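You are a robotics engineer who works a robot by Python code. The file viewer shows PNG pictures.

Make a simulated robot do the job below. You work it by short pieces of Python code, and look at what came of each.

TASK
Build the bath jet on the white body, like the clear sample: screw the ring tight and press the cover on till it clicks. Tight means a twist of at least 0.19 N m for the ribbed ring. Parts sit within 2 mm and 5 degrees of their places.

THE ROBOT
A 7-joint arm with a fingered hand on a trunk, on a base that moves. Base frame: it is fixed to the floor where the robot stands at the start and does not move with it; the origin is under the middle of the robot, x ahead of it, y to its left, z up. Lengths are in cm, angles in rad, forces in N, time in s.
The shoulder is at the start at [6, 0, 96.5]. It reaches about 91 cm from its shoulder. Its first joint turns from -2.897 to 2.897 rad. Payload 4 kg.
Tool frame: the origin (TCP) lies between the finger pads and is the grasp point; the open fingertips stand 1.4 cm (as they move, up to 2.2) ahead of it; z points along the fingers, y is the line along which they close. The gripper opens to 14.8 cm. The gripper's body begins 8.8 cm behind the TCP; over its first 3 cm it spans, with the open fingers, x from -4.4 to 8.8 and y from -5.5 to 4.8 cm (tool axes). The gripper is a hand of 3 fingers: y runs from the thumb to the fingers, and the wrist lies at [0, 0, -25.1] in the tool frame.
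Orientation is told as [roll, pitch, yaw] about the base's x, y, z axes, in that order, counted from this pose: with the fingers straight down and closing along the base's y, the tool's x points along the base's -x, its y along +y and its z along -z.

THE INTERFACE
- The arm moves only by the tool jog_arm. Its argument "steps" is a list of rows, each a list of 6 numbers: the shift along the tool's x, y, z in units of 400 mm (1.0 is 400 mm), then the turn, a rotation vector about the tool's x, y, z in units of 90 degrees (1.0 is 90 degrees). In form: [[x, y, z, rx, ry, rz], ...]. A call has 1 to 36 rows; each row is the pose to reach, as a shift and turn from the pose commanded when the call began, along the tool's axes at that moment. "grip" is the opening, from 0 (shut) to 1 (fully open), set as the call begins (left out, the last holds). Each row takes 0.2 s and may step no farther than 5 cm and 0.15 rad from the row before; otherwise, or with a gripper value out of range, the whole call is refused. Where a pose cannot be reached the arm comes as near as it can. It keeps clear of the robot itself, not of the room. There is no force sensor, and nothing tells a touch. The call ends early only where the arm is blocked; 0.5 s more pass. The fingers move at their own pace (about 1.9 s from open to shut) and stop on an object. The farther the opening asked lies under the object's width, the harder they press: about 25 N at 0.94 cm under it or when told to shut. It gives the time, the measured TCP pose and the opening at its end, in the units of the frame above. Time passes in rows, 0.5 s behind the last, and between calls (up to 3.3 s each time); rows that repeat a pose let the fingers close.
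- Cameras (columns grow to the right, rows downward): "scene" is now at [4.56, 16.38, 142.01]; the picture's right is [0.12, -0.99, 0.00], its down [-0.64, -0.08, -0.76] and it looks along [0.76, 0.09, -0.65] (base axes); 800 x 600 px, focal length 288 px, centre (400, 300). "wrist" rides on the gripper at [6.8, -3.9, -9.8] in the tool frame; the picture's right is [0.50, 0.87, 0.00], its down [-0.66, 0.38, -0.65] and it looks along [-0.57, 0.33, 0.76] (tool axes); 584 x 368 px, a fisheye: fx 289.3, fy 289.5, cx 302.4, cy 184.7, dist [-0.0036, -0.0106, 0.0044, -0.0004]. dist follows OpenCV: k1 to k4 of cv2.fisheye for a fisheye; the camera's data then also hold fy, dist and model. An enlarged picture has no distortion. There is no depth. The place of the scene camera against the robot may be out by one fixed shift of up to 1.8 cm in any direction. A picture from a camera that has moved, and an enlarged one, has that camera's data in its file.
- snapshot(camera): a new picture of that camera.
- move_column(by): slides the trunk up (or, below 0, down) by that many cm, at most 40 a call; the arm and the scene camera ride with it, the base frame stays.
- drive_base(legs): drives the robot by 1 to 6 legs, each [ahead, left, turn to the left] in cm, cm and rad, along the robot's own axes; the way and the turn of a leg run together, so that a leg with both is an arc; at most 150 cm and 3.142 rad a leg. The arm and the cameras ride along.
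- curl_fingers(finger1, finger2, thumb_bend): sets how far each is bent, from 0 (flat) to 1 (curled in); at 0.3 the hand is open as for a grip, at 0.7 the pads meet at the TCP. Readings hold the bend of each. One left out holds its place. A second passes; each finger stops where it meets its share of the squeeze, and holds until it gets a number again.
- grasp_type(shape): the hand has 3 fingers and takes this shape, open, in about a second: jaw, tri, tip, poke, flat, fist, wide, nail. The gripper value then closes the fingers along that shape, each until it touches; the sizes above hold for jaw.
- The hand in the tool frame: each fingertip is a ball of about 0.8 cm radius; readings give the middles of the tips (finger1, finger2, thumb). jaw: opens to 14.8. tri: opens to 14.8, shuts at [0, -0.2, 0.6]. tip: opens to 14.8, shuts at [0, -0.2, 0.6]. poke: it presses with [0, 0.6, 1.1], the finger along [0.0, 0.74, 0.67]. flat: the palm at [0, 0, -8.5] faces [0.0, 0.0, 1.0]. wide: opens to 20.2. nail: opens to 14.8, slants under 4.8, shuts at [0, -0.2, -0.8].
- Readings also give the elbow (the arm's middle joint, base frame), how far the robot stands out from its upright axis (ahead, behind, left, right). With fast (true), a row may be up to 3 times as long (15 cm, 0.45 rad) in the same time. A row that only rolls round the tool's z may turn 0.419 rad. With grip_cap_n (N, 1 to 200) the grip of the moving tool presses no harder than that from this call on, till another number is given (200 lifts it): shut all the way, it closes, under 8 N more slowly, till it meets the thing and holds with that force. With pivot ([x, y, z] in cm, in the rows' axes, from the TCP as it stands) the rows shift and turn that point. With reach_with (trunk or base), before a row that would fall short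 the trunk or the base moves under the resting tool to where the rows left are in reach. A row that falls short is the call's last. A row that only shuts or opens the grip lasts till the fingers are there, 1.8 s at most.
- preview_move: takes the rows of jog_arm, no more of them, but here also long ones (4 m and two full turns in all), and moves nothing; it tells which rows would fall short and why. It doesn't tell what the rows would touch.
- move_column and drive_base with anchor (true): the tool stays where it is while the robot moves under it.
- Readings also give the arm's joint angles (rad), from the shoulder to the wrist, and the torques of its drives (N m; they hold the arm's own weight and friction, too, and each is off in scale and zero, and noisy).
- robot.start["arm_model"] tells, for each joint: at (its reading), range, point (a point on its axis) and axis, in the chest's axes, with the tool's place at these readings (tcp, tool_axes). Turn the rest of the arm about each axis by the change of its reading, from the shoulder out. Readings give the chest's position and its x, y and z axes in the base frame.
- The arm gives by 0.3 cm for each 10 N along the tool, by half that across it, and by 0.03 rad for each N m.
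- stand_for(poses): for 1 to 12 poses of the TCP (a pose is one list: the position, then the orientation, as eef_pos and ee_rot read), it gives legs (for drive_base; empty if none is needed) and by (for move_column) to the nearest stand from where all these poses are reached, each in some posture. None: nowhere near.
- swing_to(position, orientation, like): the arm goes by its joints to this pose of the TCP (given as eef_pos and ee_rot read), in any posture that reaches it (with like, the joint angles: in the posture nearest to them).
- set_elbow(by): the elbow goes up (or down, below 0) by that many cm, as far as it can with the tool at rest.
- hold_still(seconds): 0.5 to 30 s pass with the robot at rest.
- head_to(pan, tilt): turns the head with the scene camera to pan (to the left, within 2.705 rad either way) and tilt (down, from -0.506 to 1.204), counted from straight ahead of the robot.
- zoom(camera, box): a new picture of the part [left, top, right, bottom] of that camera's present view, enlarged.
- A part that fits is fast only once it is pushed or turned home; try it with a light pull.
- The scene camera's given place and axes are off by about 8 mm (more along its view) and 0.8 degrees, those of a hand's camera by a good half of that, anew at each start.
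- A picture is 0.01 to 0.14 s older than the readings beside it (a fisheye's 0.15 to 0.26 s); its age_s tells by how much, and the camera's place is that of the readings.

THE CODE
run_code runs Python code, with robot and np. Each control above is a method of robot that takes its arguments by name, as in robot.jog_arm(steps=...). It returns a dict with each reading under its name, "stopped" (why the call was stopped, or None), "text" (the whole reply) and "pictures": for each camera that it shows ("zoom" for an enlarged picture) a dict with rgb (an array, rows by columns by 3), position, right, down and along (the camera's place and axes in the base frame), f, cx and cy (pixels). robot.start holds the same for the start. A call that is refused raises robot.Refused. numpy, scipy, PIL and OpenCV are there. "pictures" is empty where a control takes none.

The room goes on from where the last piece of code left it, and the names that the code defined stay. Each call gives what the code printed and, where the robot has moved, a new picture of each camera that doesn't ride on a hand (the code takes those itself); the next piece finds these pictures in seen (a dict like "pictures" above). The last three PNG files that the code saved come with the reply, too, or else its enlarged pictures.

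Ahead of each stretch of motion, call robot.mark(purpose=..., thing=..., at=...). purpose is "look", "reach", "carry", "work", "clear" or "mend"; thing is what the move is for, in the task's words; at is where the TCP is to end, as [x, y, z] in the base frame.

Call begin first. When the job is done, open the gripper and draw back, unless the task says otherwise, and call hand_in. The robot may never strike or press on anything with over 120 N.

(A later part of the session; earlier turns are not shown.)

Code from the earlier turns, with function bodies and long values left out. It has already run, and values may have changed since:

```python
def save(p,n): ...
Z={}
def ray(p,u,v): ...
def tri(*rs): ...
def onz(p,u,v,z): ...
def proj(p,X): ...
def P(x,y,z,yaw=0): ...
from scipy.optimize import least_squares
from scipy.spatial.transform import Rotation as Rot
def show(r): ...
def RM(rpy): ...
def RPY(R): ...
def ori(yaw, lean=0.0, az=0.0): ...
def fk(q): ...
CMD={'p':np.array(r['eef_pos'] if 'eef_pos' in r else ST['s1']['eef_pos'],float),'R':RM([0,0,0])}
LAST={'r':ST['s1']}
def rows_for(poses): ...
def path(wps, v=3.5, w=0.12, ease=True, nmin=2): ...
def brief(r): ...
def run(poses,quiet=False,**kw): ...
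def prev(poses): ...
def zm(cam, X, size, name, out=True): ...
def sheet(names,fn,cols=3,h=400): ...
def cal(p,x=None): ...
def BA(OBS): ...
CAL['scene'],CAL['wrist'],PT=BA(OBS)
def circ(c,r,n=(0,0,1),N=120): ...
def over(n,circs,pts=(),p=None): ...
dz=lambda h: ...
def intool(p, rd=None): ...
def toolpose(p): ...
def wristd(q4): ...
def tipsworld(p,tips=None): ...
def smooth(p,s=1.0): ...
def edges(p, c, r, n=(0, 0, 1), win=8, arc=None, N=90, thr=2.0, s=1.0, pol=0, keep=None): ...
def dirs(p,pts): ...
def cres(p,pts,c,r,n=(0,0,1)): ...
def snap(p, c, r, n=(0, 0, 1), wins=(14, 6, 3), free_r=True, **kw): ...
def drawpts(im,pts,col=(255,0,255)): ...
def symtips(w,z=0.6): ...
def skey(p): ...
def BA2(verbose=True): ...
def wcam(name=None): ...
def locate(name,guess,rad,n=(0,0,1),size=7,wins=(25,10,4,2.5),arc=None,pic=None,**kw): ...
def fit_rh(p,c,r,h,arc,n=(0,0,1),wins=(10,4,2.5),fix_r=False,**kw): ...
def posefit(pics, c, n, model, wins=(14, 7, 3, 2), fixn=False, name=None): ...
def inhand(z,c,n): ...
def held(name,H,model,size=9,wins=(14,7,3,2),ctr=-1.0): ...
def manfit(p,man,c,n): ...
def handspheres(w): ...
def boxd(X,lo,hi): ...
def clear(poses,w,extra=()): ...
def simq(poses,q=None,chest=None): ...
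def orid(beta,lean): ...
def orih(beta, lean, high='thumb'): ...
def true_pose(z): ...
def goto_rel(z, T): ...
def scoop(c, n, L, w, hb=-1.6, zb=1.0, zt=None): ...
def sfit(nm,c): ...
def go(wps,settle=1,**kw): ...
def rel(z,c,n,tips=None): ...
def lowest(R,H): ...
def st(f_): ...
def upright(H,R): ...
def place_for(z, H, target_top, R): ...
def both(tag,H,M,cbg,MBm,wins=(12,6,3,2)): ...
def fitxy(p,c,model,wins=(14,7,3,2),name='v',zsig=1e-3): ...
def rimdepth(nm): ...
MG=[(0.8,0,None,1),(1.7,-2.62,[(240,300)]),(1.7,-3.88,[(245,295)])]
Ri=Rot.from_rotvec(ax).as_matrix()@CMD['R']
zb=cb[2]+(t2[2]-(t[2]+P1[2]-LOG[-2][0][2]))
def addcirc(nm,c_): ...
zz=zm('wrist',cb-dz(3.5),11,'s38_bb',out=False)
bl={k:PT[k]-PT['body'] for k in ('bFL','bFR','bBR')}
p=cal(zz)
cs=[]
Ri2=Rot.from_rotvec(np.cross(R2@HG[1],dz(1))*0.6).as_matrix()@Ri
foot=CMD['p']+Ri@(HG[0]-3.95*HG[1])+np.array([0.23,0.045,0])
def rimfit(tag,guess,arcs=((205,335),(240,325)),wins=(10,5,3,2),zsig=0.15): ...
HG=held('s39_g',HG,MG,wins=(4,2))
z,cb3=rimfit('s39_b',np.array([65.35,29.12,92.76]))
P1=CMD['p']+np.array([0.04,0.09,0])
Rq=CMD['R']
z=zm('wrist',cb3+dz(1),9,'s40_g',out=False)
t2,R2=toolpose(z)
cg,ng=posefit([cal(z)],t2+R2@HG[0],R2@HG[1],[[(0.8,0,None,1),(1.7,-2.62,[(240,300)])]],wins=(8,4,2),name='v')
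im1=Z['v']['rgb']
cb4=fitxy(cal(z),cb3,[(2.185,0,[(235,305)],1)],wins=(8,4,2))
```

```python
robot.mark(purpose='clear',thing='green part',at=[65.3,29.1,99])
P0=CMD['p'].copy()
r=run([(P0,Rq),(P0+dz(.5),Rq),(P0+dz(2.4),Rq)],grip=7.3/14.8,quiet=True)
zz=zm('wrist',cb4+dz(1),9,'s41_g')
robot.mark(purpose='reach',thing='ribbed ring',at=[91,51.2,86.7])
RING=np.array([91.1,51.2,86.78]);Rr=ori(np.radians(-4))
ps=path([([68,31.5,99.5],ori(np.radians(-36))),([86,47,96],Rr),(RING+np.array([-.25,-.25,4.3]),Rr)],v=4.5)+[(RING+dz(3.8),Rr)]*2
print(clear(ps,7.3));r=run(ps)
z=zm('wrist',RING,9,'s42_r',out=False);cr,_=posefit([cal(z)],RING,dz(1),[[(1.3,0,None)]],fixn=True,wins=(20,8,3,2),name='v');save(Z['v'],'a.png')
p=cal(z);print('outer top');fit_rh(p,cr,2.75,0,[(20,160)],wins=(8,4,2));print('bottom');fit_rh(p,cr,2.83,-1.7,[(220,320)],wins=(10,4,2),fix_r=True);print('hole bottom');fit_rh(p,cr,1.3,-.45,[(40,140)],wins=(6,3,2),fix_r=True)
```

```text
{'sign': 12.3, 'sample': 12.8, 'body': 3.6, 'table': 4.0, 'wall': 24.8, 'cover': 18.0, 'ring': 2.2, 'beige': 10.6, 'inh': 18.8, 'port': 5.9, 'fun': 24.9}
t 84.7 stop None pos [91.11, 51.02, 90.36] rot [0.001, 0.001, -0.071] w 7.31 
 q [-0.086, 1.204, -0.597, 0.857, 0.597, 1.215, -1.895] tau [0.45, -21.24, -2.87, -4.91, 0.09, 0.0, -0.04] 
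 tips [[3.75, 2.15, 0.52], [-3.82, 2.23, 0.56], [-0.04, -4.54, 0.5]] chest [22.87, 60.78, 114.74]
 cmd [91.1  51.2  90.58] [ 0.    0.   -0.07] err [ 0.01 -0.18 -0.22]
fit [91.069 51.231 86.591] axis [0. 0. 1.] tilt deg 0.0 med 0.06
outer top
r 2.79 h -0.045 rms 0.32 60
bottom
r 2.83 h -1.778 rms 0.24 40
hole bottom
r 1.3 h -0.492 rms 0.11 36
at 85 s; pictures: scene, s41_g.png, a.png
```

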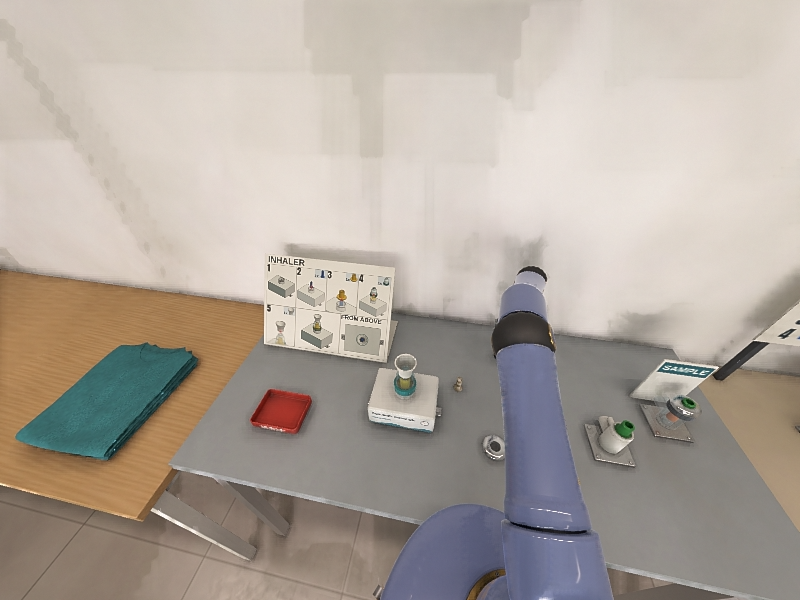

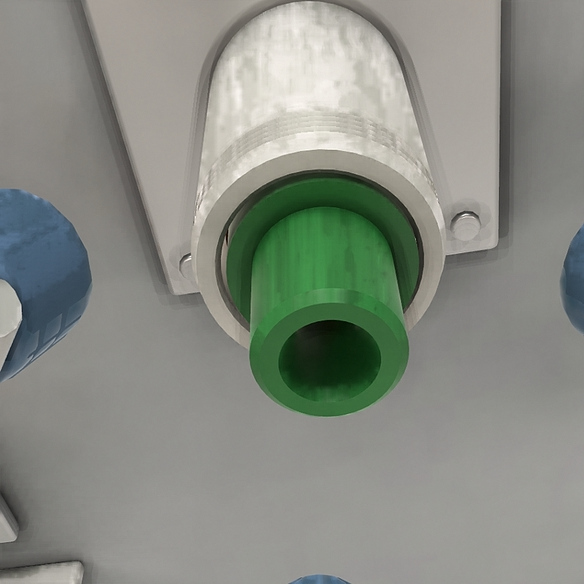

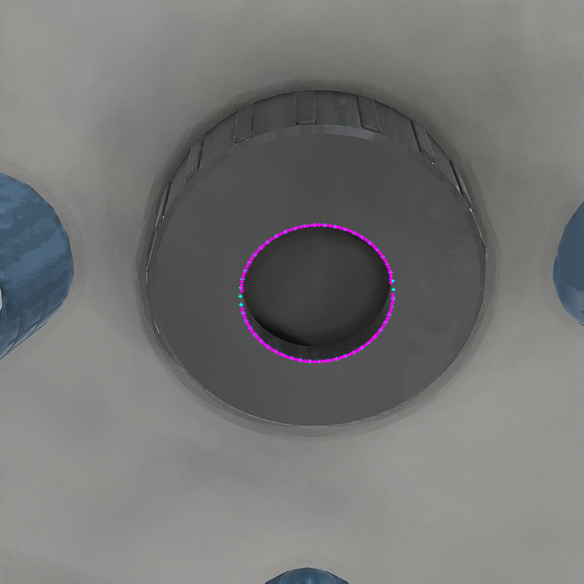

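```python
P1=goto_rel(z,cr+dz(-0.15));print(P1-CMD['p'])
r=go([(P1,Rr)],v=1.6,settle=1)
MR=[(1.3,0,None)]
z=zm('wrist',cr,9,'s43_r',out=False);c,n=posefit([cal(z)],cr,dz(1),[MR],fixn=True,wins=(14,6,3,2),name='v');save(Z['v'],'a.png');HR=inhand(z,c,n)
```

```text
[-0.11434156  0.10329506 -3.83106497]
t 85.9 stop None pos [91.0, 51.17, 86.39] rot [0.003, 0.001, -0.071] w 7.31 
 q [-0.084, 1.255, -0.571, 0.874, 0.602, 1.145, -1.901] tau [0.13, -21.6, -3.05, -5.0, 0.04, 0.0, -0.07] 
 tips [[3.75, 2.15, 0.52], [-3.82, 2.23, 0.56], [-0.04, -4.54, 0.5]] chest [22.88, 60.78, 114.74]
 cmd [90.99 51.3  86.75] [ 0.    0.   -0.07] err [ 0.01 -0.13 -0.36]
fit [90.995 51.165 86.413] axis [0. 0. 1.] tilt deg 0.0 med 0.07
in tool [-0.037 -0.185 -0.011] [ 0.0009  0.0021 -1.    ]
at 86 s; pictures: scene, a.png
```

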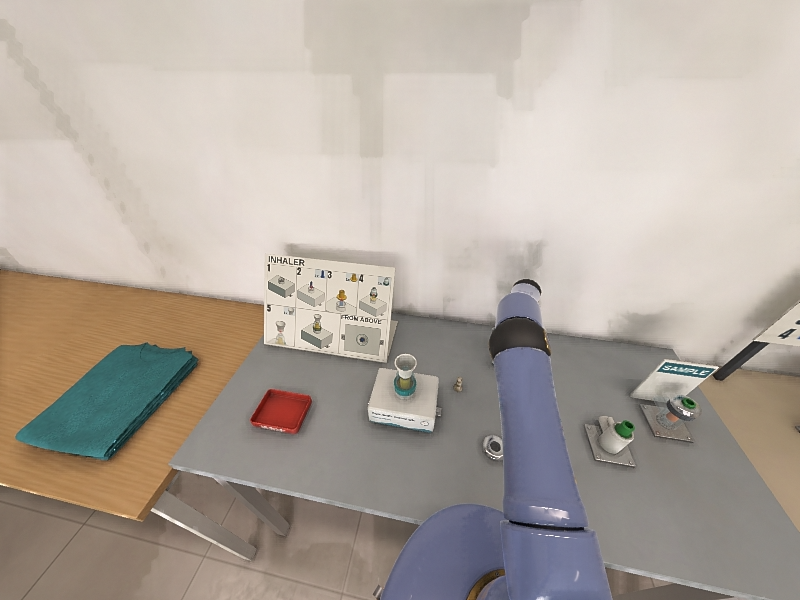

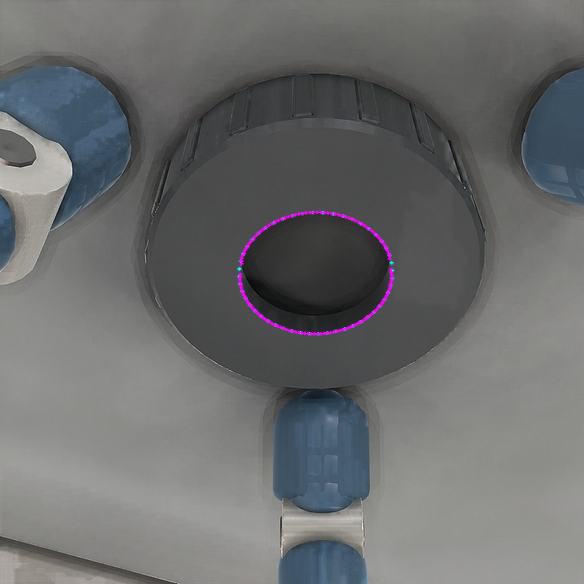

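```python
q=(CMD['p']+Rr@np.array([HR[0][0],HR[0][1],0])*0.9,Rr)
r=run([q]*5,grip=0.0,grip_cap_n=7.5)
MR=[(1.3,0,None),(2.79,-.05,[(20,65),(115,160)])]
HR=held('s44_r',(np.array([0,0,-.15]),HR[1]),MR,wins=(12,5,3,2),ctr=0);save(Z['v'],'a.png')
```

```text
t 87.4 stop None pos [91.08, 51.22, 86.57] rot [0.001, 0.001, -0.071] w 5.35 
 q [-0.082, 1.255, -0.571, 0.873, 0.6, 1.147, -1.901] tau [0.06, -20.72, -3.14, -5.09, 0.01, 0.07, -0.01] 
 tips [[2.88, 1.72, 0.58], [-2.87, 1.64, 0.58], [-0.01, -3.43, 0.56]] chest [22.88, 60.77, 114.74]
 cmd [91.01 51.14 86.75] [ 0.    0.   -0.07] err [ 0.07  0.08 -0.18]
fit [91.057 51.168 86.694] axis [-0.0024 -0.0047  1.    ] tilt deg 0.3 med 0.1
in tool [ 0.051 -0.056 -0.219] [ 0.0041 -0.0026 -1.    ]
at 87 s; pictures: scene, a.png
```

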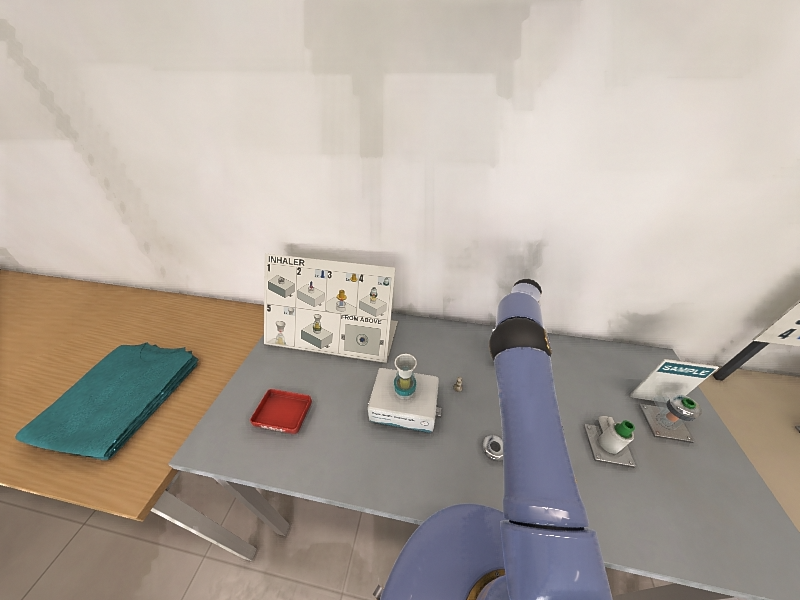

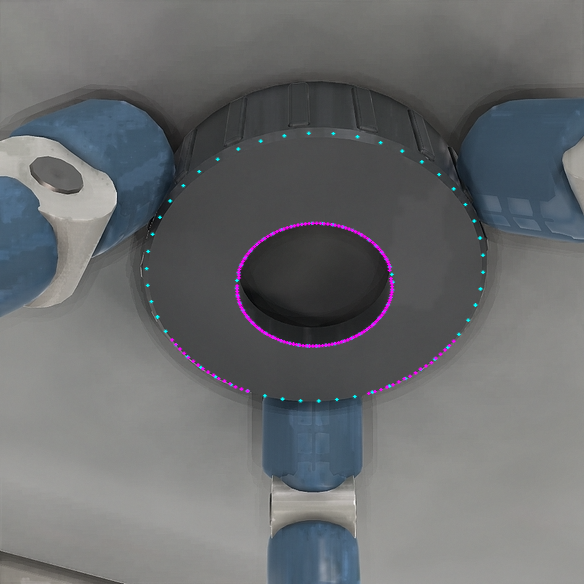

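```python
robot.mark(purpose='carry',thing='ribbed ring',at=[65.3,29.1,93.6])
BODY=np.array([65.33,29.12,92.78])
T=BODY+dz(2.75+0.7+1.72)-Rr@HR[0]+np.array([-.05,.12,.15])
ps=path([(CMD['p']+np.array([-.6,-.5,3]),Rr),([84,45,96.5],Rr),([69,32.3,99.8],Rr),(T+np.array([.3,.3,.6]),Rr)],v=4.5)+[(T+dz(.12),Rr),(T,Rr),(T,Rr)]
print(len(ps),clear(ps[2:],5.4,[(dz(0.),2.)]));print(simq(ps)[-1].round(2))
r=run(ps)
HR=held('s45_r',HR,MR,wins=(6,3,2),ctr=0);im1=Z['v']['rgb']
BL={k:PT[k]-PT['body'] for k in ('bFL','bFR','bBR')};BL['bBL']=BL['bFL']+BL['bBR']-BL['bFR']
z=zm('wrist',BODY-dz(3.5),12,'s45_b',out=False)
sheet([im1,over(z,[(BODY,2.185),(BODY-dz(.1),1.75)]+[(BODY+v,.35) for v in BL.values()])],'a.png',cols=2,h=584)
```

```text
14 {'sign': 12.7, 'sample': 10.4, 'body': 3.0, 'table': 6.9, 'wall': 24.6, 'cover': 19.0, 'ring': 5.0, 'beige': 14.1, 'inh': 21.3, 'port': 5.1, 'fun': 26.5}
[ 0.21  0.67 -0.69  1.71  0.51  0.95 -2.6 ]
t 90.4 stop None pos [65.33, 29.16, 97.56] rot [0.003, 0.001, -0.071] w 5.38 
 q [0.188, 0.693, -0.719, 1.707, 0.545, 0.955, -2.628] tau [0.25, -15.49, -3.35, -4.89, -0.01, -0.03, -0.02] 
 tips [[2.88, 1.63, 0.51], [-2.85, 1.57, 0.61], [-0.01, -3.43, 0.56]] chest [22.9, 60.8, 114.83]
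 cmd [65.33 29.29 97.88] [ 0.    0.   -0.07] err [-0.   -0.13 -0.32]
fit [65.25  29.216 97.756] axis [ 0.0042 -0.0126  0.9999] tilt deg 0.76 med 0.12
in tool [ 0.044 -0.13  -0.285] [-0.0048 -0.0088 -0.9999]
at 90 s; pictures: scene, a.png
```

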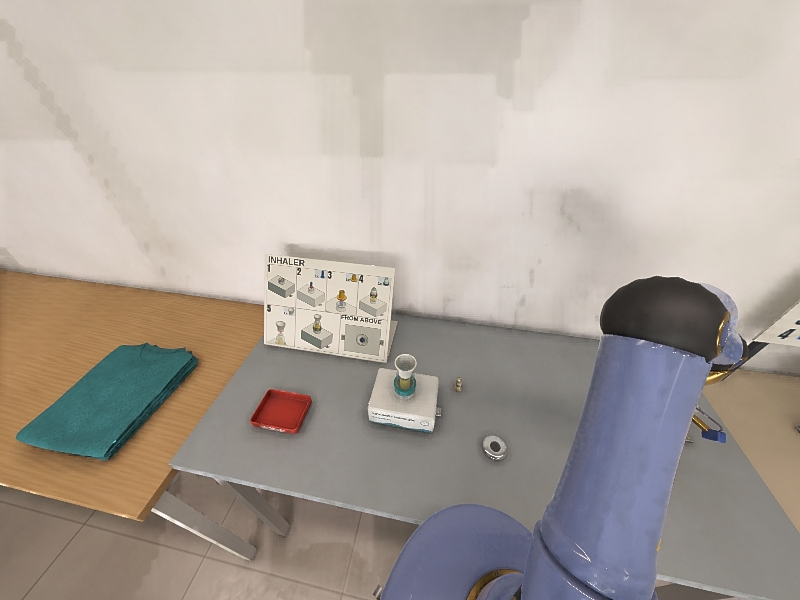

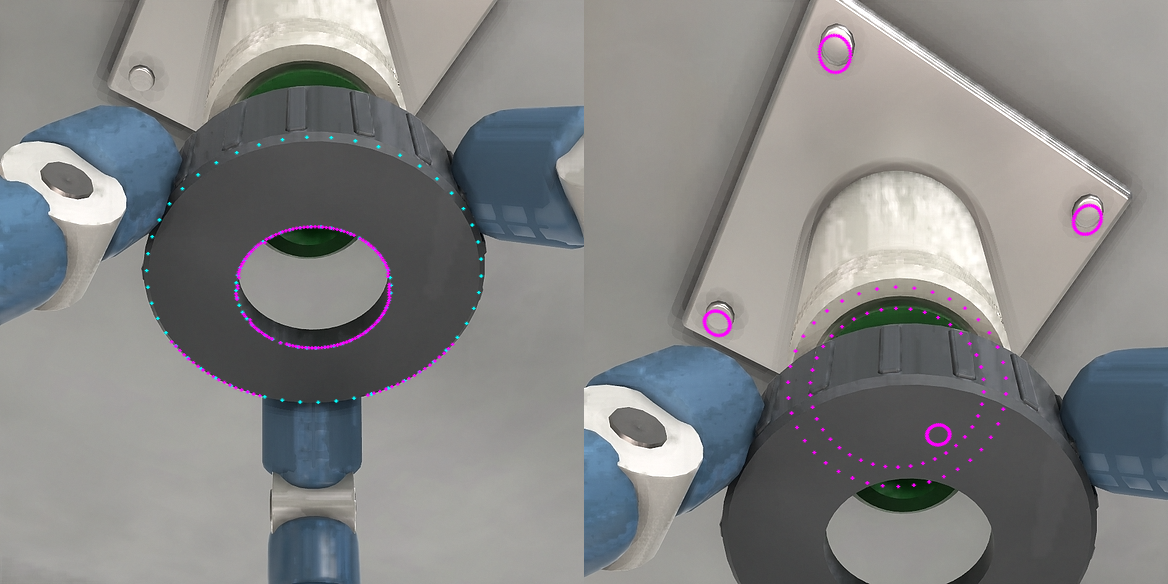

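```python
th=np.radians(-3.55);e1=np.array([np.cos(th),np.sin(th),0]);e2=np.array([-np.sin(th),np.cos(th),0])
BL={'FL':3.6*(-e1+e2),'FR':3.6*(-e1-e2),'BR':3.6*(e1-e2),'BL':3.6*(e1+e2)}
BL={k:v+dz(-6.85) for k,v in BL.items()};print({k:v.round(2) for k,v in BL.items()})
def bodyfit(items,c,wins=(12,6,3,2),name='v',bias=True):
    # items: (picture, offset, r, arc, pol)
    c=np.array(c,float);b_=np.zeros(3)
    for w in wins:
        E=[(p,off,r_,edges(p,c+off+(b_ if r_<.5 else 0),r_,win=(w if r_>.5 else min(w,7)),arc=arc,N=(160 if r_>.5 else 40),pol=pol)) for p,off,r_,arc,pol in items]
        f=lambda x:np.concatenate([cres(p,pts,x[:3]+off+(x[3:] if r_<.5 else 0),r_) for p,off,r_,pts in E if len(pts)]+[x[3:]/np.array([.02,.02,.01])])
        s=least_squares(f,np.r_[c,b_],loss='cauchy',f_scale=max(.5,w/6));c,b_=s.x[:3],s.x[3:]
    p0=items[0][0];im=p0['rgb'].copy()
    for p,off,r_,pts in E:
        if p is p0: drawpts(im,proj(p,circ(c+off,r_,N=50 if r_>.5 else 10)),(0,255,255));drawpts(im,pts)
    Z[name]=dict(rgb=im);print('body',c.round(3),'bolt bias',b_.round(3),'med',np.median(np.abs(s.fun)).round(2));return c
p=cal(z);o,d=ray(p,252,47);g0=o+d*(BODY[2]-6.85-o[2])/d[2]-BL['FR'];print(g0)
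items=[(p,BL[k],0.35,None,0) for k in ('FL','FR','BR')]+[(p,dz(0),2.185,[(225,315)],1),(p,dz(-.1),1.75,[(235,305)],1)]
cb=bodyfit(items,g0,wins=(6,4,2));im1=Z['v']['rgb']
p2_=cal('s45_r');cgt=fitxy(p2_,cb+dz(2.75),[(0.8,0,[(50,130)],1),(1.25,-.2,[(60,120)],1)],wins=(8,4,2));sheet([im1,Z['v']['rgb']],'a.png',cols=2,h=584)
t,R=toolpose(z);print('ring-body',(t+R@HR[0]-cb).round(3),'green-body',(cgt-cb).round(3),'axis',(R@HR[1]).round(3))
```

```text
{'FL': array([-3.37,  3.82, -6.85]), 'FR': array([-3.82, -3.37, -6.85]), 'BR': array([ 3.37, -3.82, -6.85]), 'BL': array([ 3.82,  3.37, -6.85])}
[65.22077681 29.1023428  92.78      ]
body [65.218 29.125 92.604] bolt bias [0.014 0.002 0.001] med 0.35
fitxy [65.199 29.169 95.354] med 0.23
ring-body [0.031 0.091 5.152] green-body [-0.02   0.044  2.75 ] axis [ 0.004 -0.013  1.   ]
at 90 s; pictures: a.png
```

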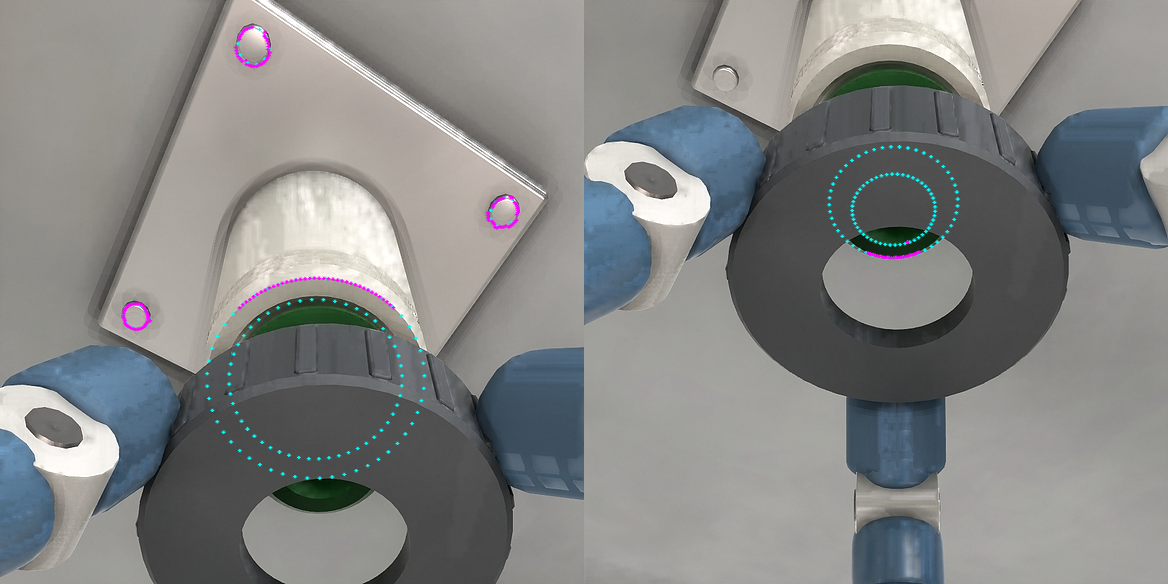

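```python
Rr2=Rot.from_rotvec(np.cross(R@HR[1],dz(1))*0.5).as_matrix()@Rr
P1=place_for(z,HR,cb+dz(3.45)+np.array([-.01,.02,0]),Rr2);print(P1-CMD['p'])
r=go([(P1,Rr2)],v=0.7,settle=1)
z=zm('wrist',cb+dz(3),7,'s46_r',out=False);p=cal(z);t,R=toolpose(z)
cr,nr=posefit([p],t+R@HR[0],R@HR[1],[MR],wins=(4,2),name='v');HR=inhand(z,cr,nr)
cg,_=posefit([p],cr-dz(.7),dz(1),[[(0.8,0,[(330,210)],1)]],fixn=True,wins=(12,6,3,2),name='v');save(Z['v'],'a.png');print('green-ring',cg-cr)
cg=fitxy(p,[cg[0],cg[1],cr[2]-.7],[(0.8,0,[(330,210)],1)],wins=(8,4,2));print(cg-cr)
```

```text
[-0.04070442 -0.07262272 -1.70261722]
t 91.6 stop None pos [65.22, 29.19, 96.11] rot [0.003, 0.001, -0.071] w 5.38 
 q [0.206, 0.714, -0.696, 1.719, 0.559, 0.92, -2.642] tau [0.28, -15.18, -3.49, -4.65, 0.06, -0.01, 0.0] 
 tips [[2.88, 1.63, 0.51], [-2.85, 1.57, 0.61], [-0.01, -3.43, 0.56]] chest [22.9, 60.81, 114.83]
 cmd [65.29 29.22 96.18] [-0.006 -0.003 -0.07 ] err [-0.07 -0.03 -0.07]
fit [65.187 29.132 96.41 ] axis [ 0.0029 -0.0119  0.9999] tilt deg 0.7 med 0.14
in tool [ 0.033 -0.126 -0.269] [-0.0031 -0.0102 -0.9999]
fit [65.438 29.213 95.499] axis [0. 0. 1.] tilt deg 0.0 med 0.12
green-ring [ 0.25086306  0.08113713 -0.91145449]
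fitxy [65.279 29.125 95.71 ] med 0.31
[ 0.09213634 -0.0066883  -0.70005291]
at 92 s; pictures: scene, a.png
```

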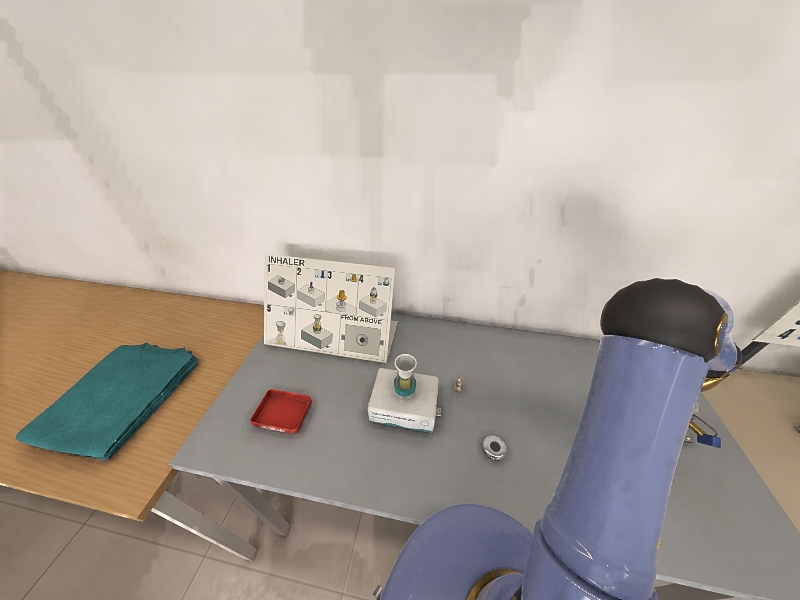

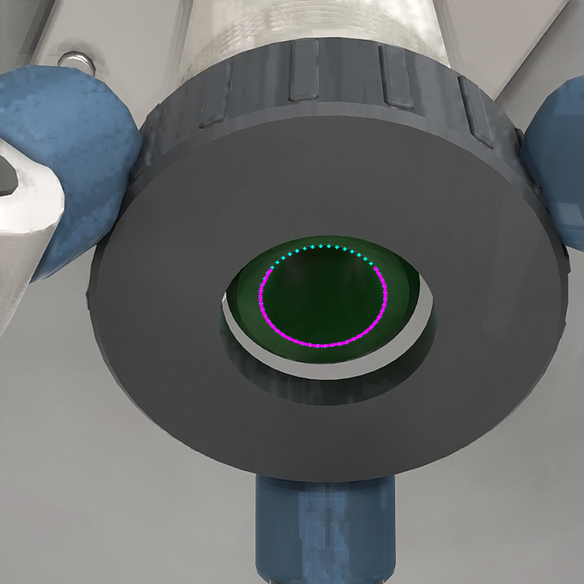

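```python
zb_=zm('wrist',cb-dz(4.5),13,'s46_b',out=False);pb=cal(zb_)
items=[(pb,BL[k],0.35,None,0) for k in ('FL','FR','BR')]+[(p,dz(2.75),0.793,[(330,210)],1),(p,dz(2.55),1.25,[(40,140)],1)]
cb5=bodyfit(items,[65.33,29.17,92.85],wins=(7,5,3,2));save(Z['v'],'a.png');print('ring-body',cr-cb5)
```

```text
body [65.378 29.181 92.841] bolt bias [ 0.031 -0.032 -0.06 ] med 0.3
ring-body [-0.19135151 -0.04932384  3.56891117]
at 92 s; pictures: a.png
```

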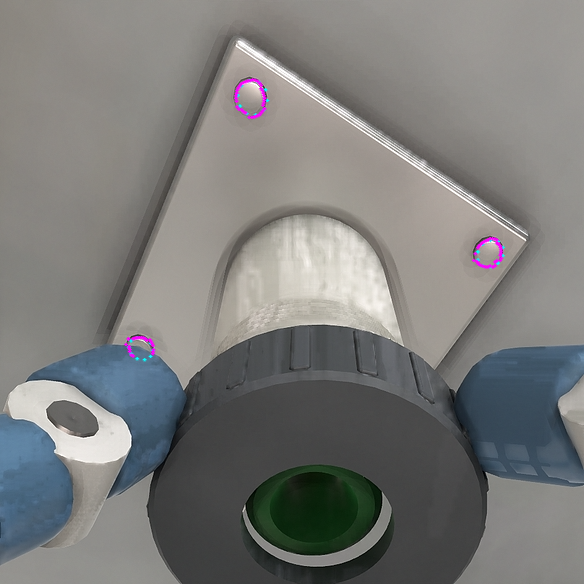

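```python
P1=CMD['p']+np.array([0.18,0.05,0]);Rq=CMD['R']
r=run([(P1-dz(h),Rq) for h in (0.0,0.15,0.45,0.85,1.3,1.75,2.1,2.25,2.25)])
def ringstate(tag,cbg):
    global HR
    z=zm('wrist',cbg+dz(1.5),8,tag,out=False);p=cal(z);t,R=toolpose(z)
    cr,nr=posefit([p],t+R@HR[0],R@HR[1],[[(1.3,0,[(0,180)]),(2.79,-.05,[(20,65),(115,160)]),(2.75,0,[(235,305)],1)]],wins=(8,4,2),name='v');HR=inhand(z,cr,nr);im1=Z['v']['rgb']
    cg,_=posefit([p],cbg+dz(2.75),dz(1),[[(0.793,0,None,1)]],fixn=True,wins=(14,6,3,2),name='v');sheet([im1,Z['v']['rgb']],'a.png',cols=2,h=584)
    print('ring-green',(cr-cg).round(3),'tool-green',(t-cg).round(3));return z,cr,cg
z,cr,cg=ringstate('s47',cb5)
```

```text
t 93.5 stop None pos [65.45, 29.03, 93.8] rot [0.001, 0.0, -0.073] w 5.4 
 q [0.227, 0.752, -0.661, 1.724, 0.585, 0.869, -2.655] tau [-0.24, -13.57, -2.58, -3.29, 0.03, 0.02, -0.03] 
 tips [[2.93, 1.64, 0.48], [-2.92, 1.53, 0.49], [-0.01, -3.43, 0.56]] chest [22.87, 60.83, 114.84]
 cmd [65.47 29.27 93.93] [-0.006 -0.003 -0.07 ] err [-0.02 -0.24 -0.13]
fit [65.305 29.043 94.068] axis [0.0005 0.0008 1.    ] tilt deg 0.05 med 0.12
in tool [ 0.074 -0.142 -0.338] [-0.0011 -0.0002 -1.    ]
fit [65.28  29.059 95.562] axis [0. 0. 1.] tilt deg 0.0 med 0.05
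ring-green [ 0.025 -0.017 -1.494] tool-green [ 0.109  0.12  -1.832]
at 94 s; pictures: scene, a.png
```

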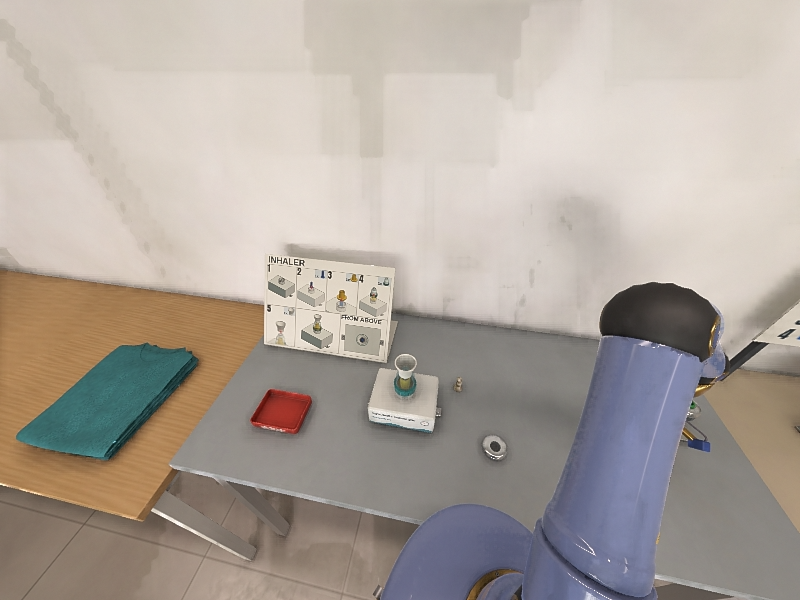

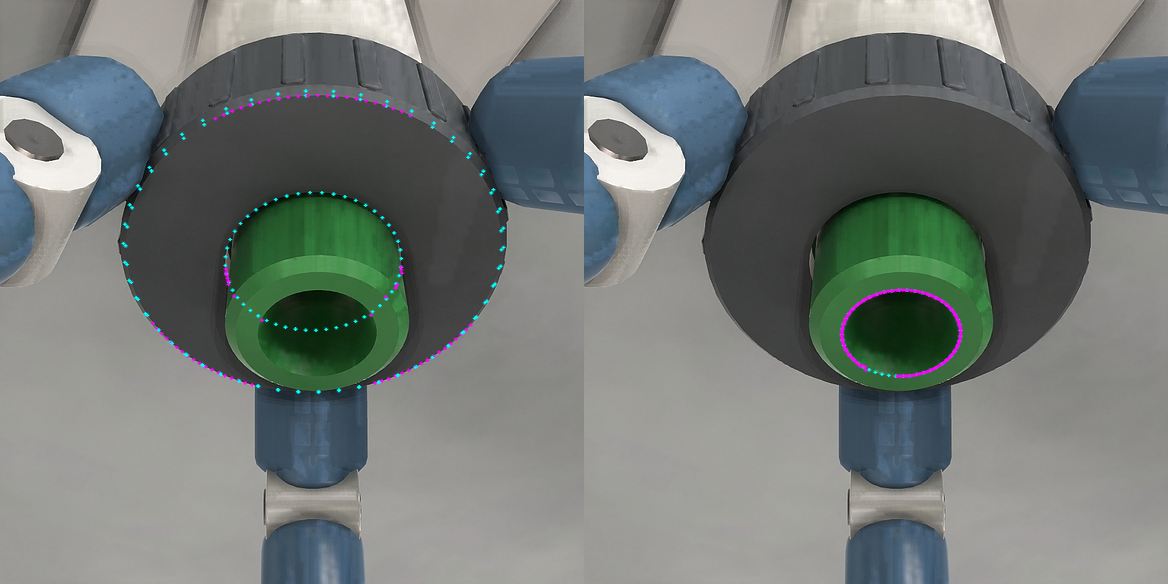

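```python
robot.mark(purpose='work',thing='ribbed ring',at=[65.4,29.1,93.25])
TURN={'a':0.0}
def screw(angle,drop,step=0.28,settle=1,**kw):
    piv=np.array([HR[0][0],HR[0][1],0.])
    n=max(1,int(np.ceil(abs(angle)/step)));fs=np.arange(1,n+1)/n
    if n>=5:
        v=np.ones(n+1);v[0]=v[-1]=.5;fs=np.cumsum(v)/v.sum()
    fs=list(fs)+[1.]*settle
    rows=[[0,0,drop*f/40,0,0,angle*f/(np.pi/2)] for f in fs]
    r=robot.jog_arm(steps=rows,pivot=piv.tolist(),**kw)
    Pw=CMD['p']+CMD['R']@(piv+dz(drop));CMD['R']=CMD['R']@Rot.from_euler('z',angle).as_matrix();CMD['p']=Pw-CMD['R']@piv
    LAST['r']=r;TURN['a']+=angle;brief(r);print(' cmd',CMD['p'].round(2),RPY(CMD['R']).round(3),'turned deg',round(np.degrees(TURN['a'])));return r
try:
    r=screw(2.0,0.15,grip_cap_n=12)
except robot.Refused as e:
    print('refused',e);r=screw(2.0,0.15,step=0.14,grip_cap_n=12)
z,cr,cg=ringstate('s48',cb5)
```

```text
t 95.8 stop None pos [65.47, 28.93, 93.73] rot [0.004, 0.002, -2.068] w 5.4 
 q [-0.002, 0.963, -1.056, 1.723, 0.962, 1.063, -0.909] tau [1.02, -13.85, -6.52, -2.61, -0.36, -0.2, 0.0] 
 tips [[2.93, 1.64, 0.48], [-2.8, 1.59, 0.48], [-0.01, -3.43, 0.56]] chest [22.96, 60.93, 114.84]
 cmd [65.48 29.   93.78] [ 0.005 -0.004 -2.07 ] turned deg 115
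fit [65.431 29.148 93.934] axis [0.0066 0.0041 1.    ] tilt deg 0.44 med 0.16
in tool [ 0.117 -0.088 -0.378] [ 0.0105  0.0067 -0.9999]
fit [65.422 29.227 95.504] axis [0. 0. 1.] tilt deg 0.0 med 0.07
ring-green [ 0.009 -0.079 -1.571] tool-green [ 0.032 -0.224 -1.949]
at 96 s; pictures: scene, a.png
```

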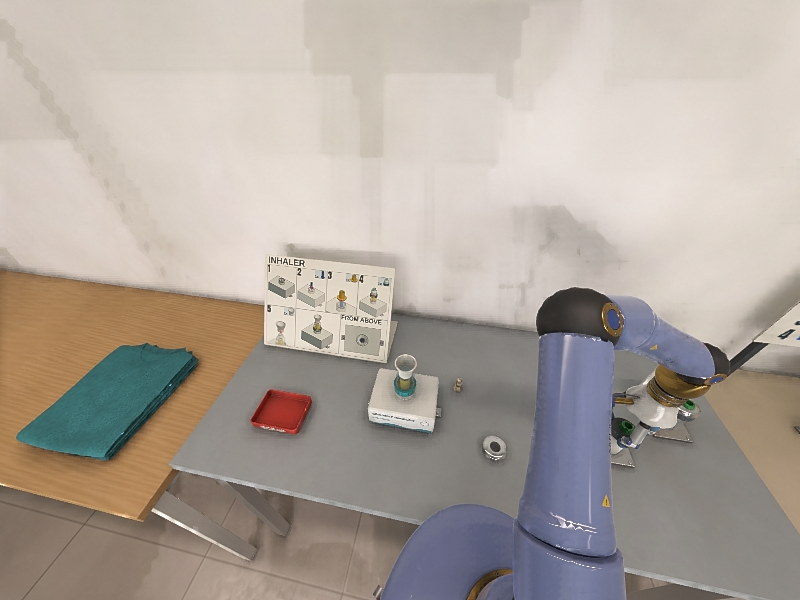

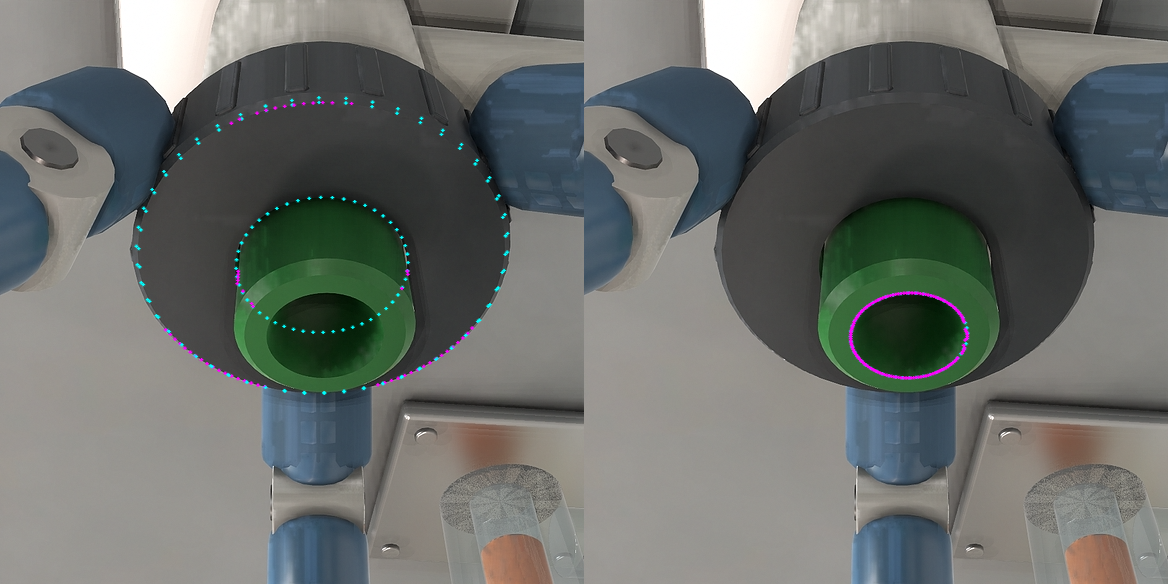

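```python
print(r['text'].split('elbow')[1][:140])
r=screw(3.6,0.17,step=0.33)
print(r['text'].split('elbow')[1][:140])
z,cr,cg=ringstate('s49',cb5);zm('scene',cb5+dz(1),12,'s49_s')
```

```text
: [57.66, 57.13, 132.8]
joints allow a turn about the tool's z of: [4.014, -3.491]
trunk travel left (down, up): [-58.4, 0.6]
robot x, y, he
t 98.6 stop None pos [65.48, 29.16, 93.59] rot [-0.005, 0.003, 0.608] w 5.38 
 q [-0.136, 1.302, -1.433, 1.731, 1.325, 1.391, 2.538] tau [-0.95, -14.43, -6.87, -1.62, 0.14, 0.84, 0.03] 
 tips [[2.93, 1.64, 0.48], [-2.8, 1.59, 0.48], [-0.01, -3.43, 0.56]] chest [22.95, 60.84, 114.98]
 cmd [65.5  29.28 93.61] [-0.006  0.002  0.613] turned deg 321
: [61.75, 60.91, 123.45]
joints allow a turn about the tool's z of: [0.349, -6.283]
trunk travel left (down, up): [-58.4, 0.6]
robot x, y, h
fit [65.322 29.028 94.029] axis [0.0025 0.0046 1.    ] tilt deg 0.3 med 0.17
in tool [ 0.155 -0.134 -0.406] [-0.001  -0.0037 -1.    ]
fit [65.326 29.041 95.673] axis [0. 0. 1.] tilt deg 0.0 med 0.05
ring-green [-0.004 -0.013 -1.644] tool-green [ 0.047  0.182 -2.051]
at 99 s; pictures: scene, a.png, s49_s.png
```

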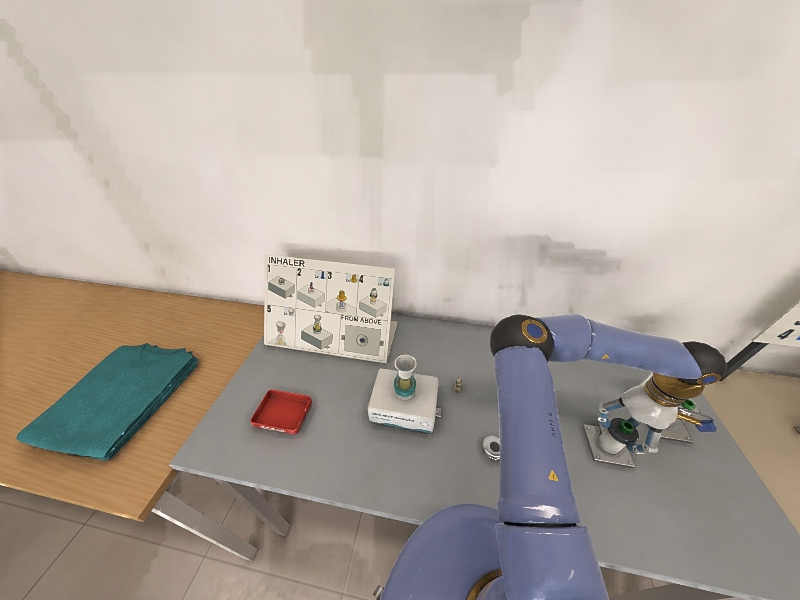

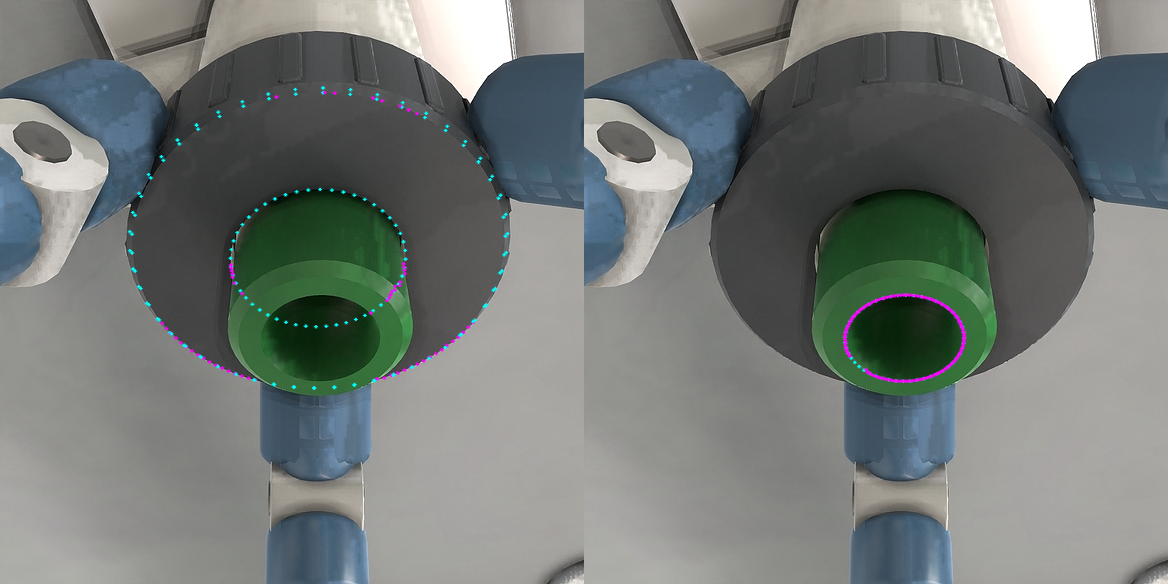

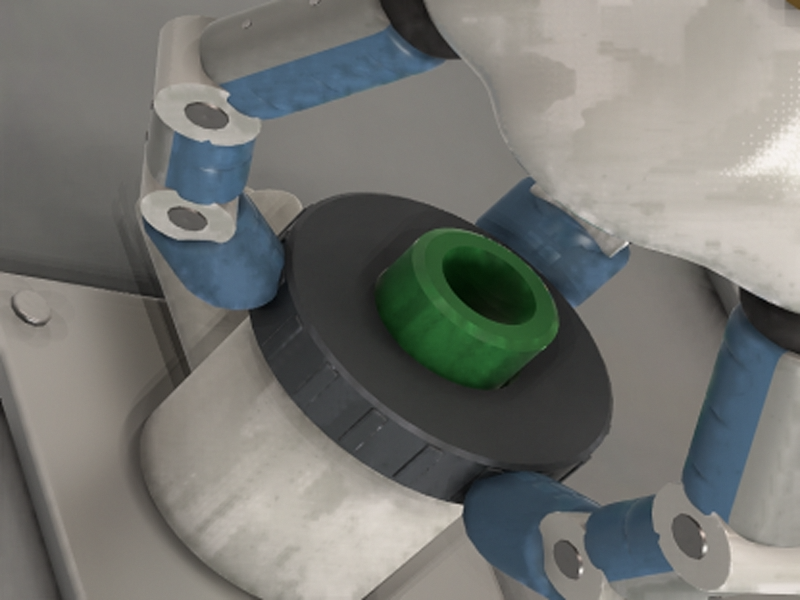

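```python
def ringbottom(nm,cg_,arc,h0):
    p=cal(nm);cg_,_,_,_=snap(p,cg_,0.793,wins=(10,5,3,2),free_r=False,pol=1) if False else snap(p,cg_,0.793,wins=(10,5,3,2),pol=1)
    r_,h_,pts=fit_rh(p,cg_,2.83,h0,arc,wins=(10,5,2),fix_r=True,pol=1);return drawpts(p['rgb'].copy(),pts)
p=cal('s49_s');o,d=ray(p,489,283);g1=o+d*np.linalg.norm(cg-o)
ims=[ringbottom('s49_s',g1,[(80,160)],-3.4)]
for nm in ('s2','s1_s_sample','s3_s_sample'): ims.append(ringbottom(nm,PT['sample'],[(60,140)],-3.8))
sheet(ims,'a.png',cols=2,h=450)
```

```text
r 2.83 h -3.35 rms 0.2 23
r 2.83 h -3.926 rms 0.12 23
r 2.83 h -3.813 rms 0.15 27
r 2.83 h -3.824 rms 0.1 29
at 99 s; pictures: a.png
```

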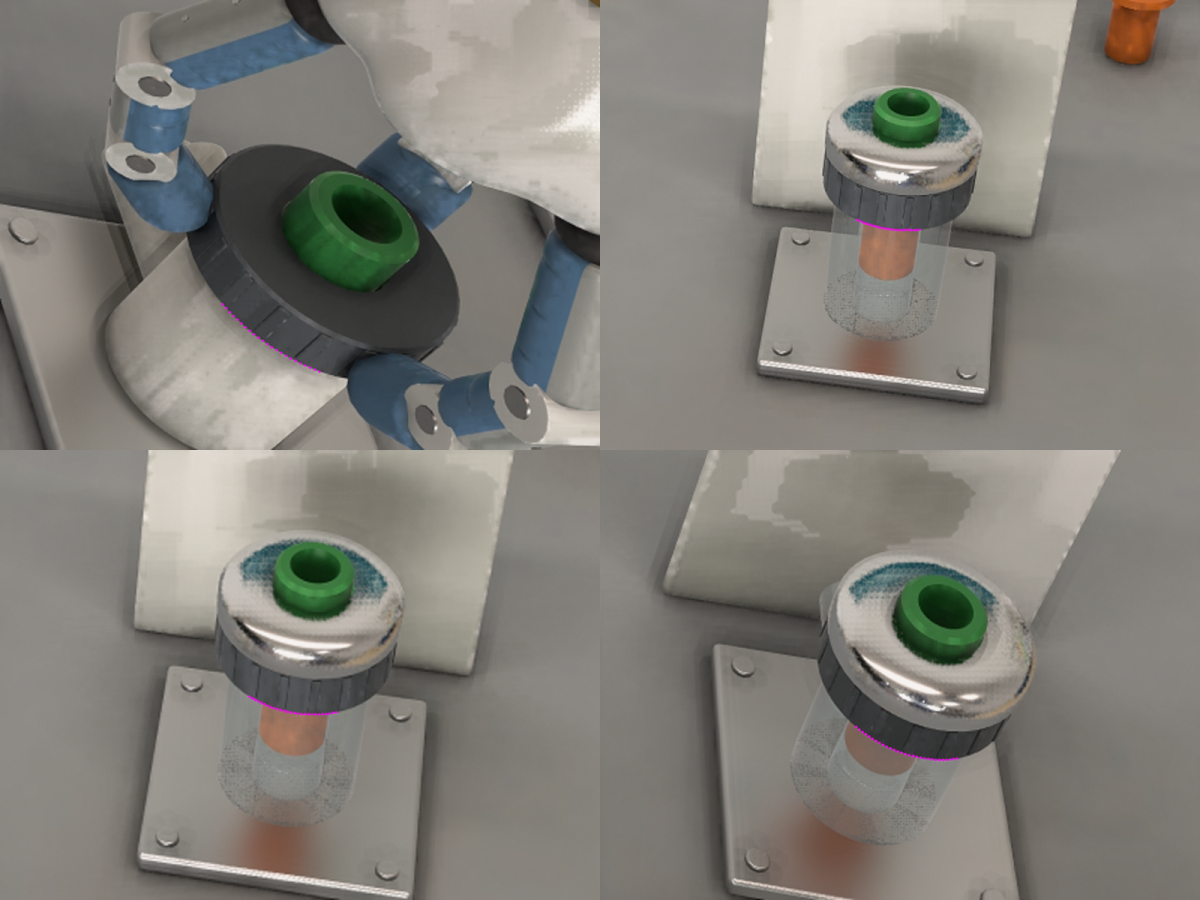

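```python
def unwind(angle,w=6.7,dzz=0.,cen=None):
    # open, roll back about the tool's axis and centre on the ring
    cen=np.array([HR[0][0],HR[0][1],0.]) if cen is None else cen
    n=int(np.ceil(angle/0.40))+1;v=np.ones(n);v[0]=v[-1]=.5;fs=np.cumsum(v)/v.sum()
    rows=[[cen[0]/40,cen[1]/40,dzz/40,0,0,0]]+[[cen[0]/40,cen[1]/40,dzz/40,0,0,-angle*f/(np.pi/2)] for f in fs];rows+=[rows[-1]]
    r=robot.jog_arm(steps=rows,grip=w/14.8)
    CMD['p']=CMD['p']+CMD['R']@(cen+dz(dzz));CMD['R']=CMD['R']@Rot.from_euler('z',-angle).as_matrix();LAST['r']=r;brief(r);print(' cmd',CMD['p'].round(2),RPY(CMD['R']).round(3));return r
r=unwind(5.7,dzz=-0.15,cen=np.array([HR[0][0],HR[0][1],0.])*0.7)
HR=(np.array([0,0,-.22]),HR[1])
z,cr,cg=ringstate('s50',cb5);print(r['text'].split('elbow')[1][:100])
```

```text
t 102.3 stop None pos [65.53, 29.14, 93.49] rot [0.0, 0.001, 0.037] w 6.75 
 q [0.241, 0.754, -0.641, 1.723, 0.571, 0.86, -2.754] tau [0.11, -15.89, -3.63, -4.51, 0.12, -0.05, 0.07] 
 tips [[3.5, 2.0, 0.46], [-3.52, 2.1, 0.46], [0.03, -4.04, 0.44]] chest [22.93, 60.84, 114.78]
 cmd [65.47 29.15 93.76] [-0.006 -0.002  0.03 ]
fit [65.457 29.129 93.964] axis [-0.     -0.0002  1.    ] tilt deg 0.01 med 0.14
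in tool [ 0.077 -0.062 -0.498] [ 0.0015 -0.0013 -1.    ]
fit [65.43  29.139 95.629] axis [0. 0. 1.] tilt deg 0.0 med 0.05
ring-green [ 0.027 -0.01  -1.665] tool-green [ 0.1    0.054 -2.162]
: [52.82, 52.43, 137.38]
joints allow a turn about the tool's z of: [6.109, -1.396]
trunk travel lef
at 102 s; pictures: scene, a.png
```

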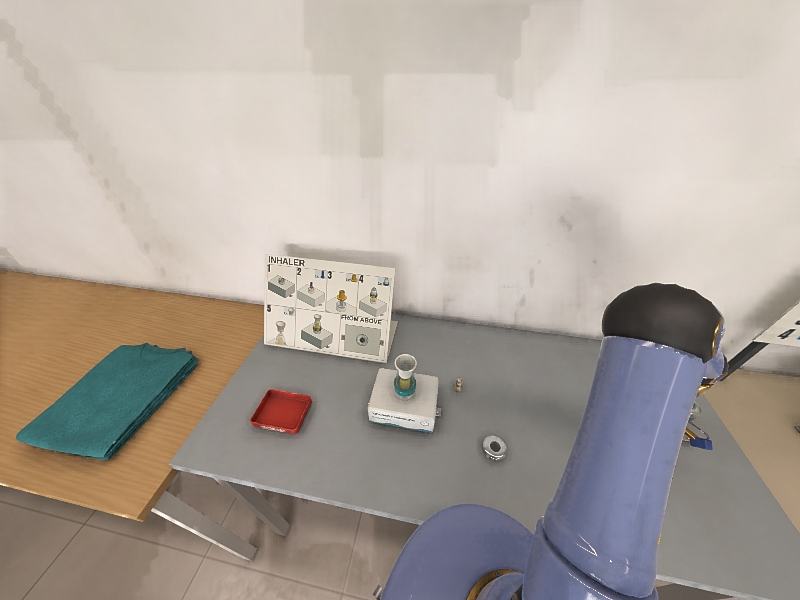

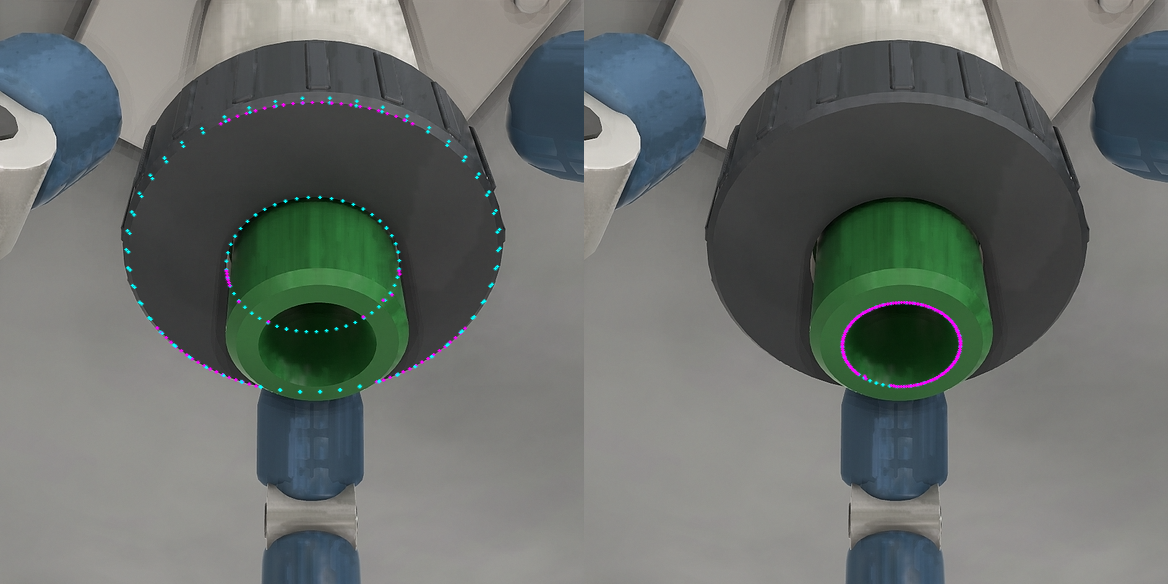

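```python
q=(CMD['p']+CMD['R']@np.array([HR[0][0],HR[0][1],-0.1]),CMD['R'])
r=run([q]*4,grip=0.0,grip_cap_n=8,quiet=True);print(r['gripper_width'])
HR=(np.array([0.03,-0.05,-.4]),HR[1])
r=screw(3.0,0.1,step=0.33)
z,cr,cg=ringstate('s51',cb5)
```

```text
5.2
t 106.2 stop None pos [65.43, 28.98, 93.6] rot [-0.005, 0.001, -2.973] w 5.16 
 q [-0.056, 1.072, -1.19, 1.717, 1.091, 1.173, -0.072] tau [1.76, -16.34, -10.91, -3.47, -0.27, -0.87, -0.02] 
 tips [[2.84, 1.6, 0.56], [-3.02, 1.57, 0.52], [-0.04, -3.42, 0.62]] chest [23.16, 60.92, 114.75]
 cmd [65.35 28.98 93.76] [ 0.007  0.001 -2.97 ] turned deg 493
fit [65.206 28.862 93.571] axis [-0.0393 -0.0556  0.9977] tilt deg 3.9 med 0.25
in tool [-0.313  0.141 -0.158] [-0.0472  0.0431 -0.998 ]
fit [65.555 29.232 95.547] axis [0. 0. 1.] tilt deg 0.0 med 0.08
ring-green [-0.348 -0.369 -1.977] tool-green [-0.064 -0.177 -2.133]
at 106 s; pictures: scene, a.png
```

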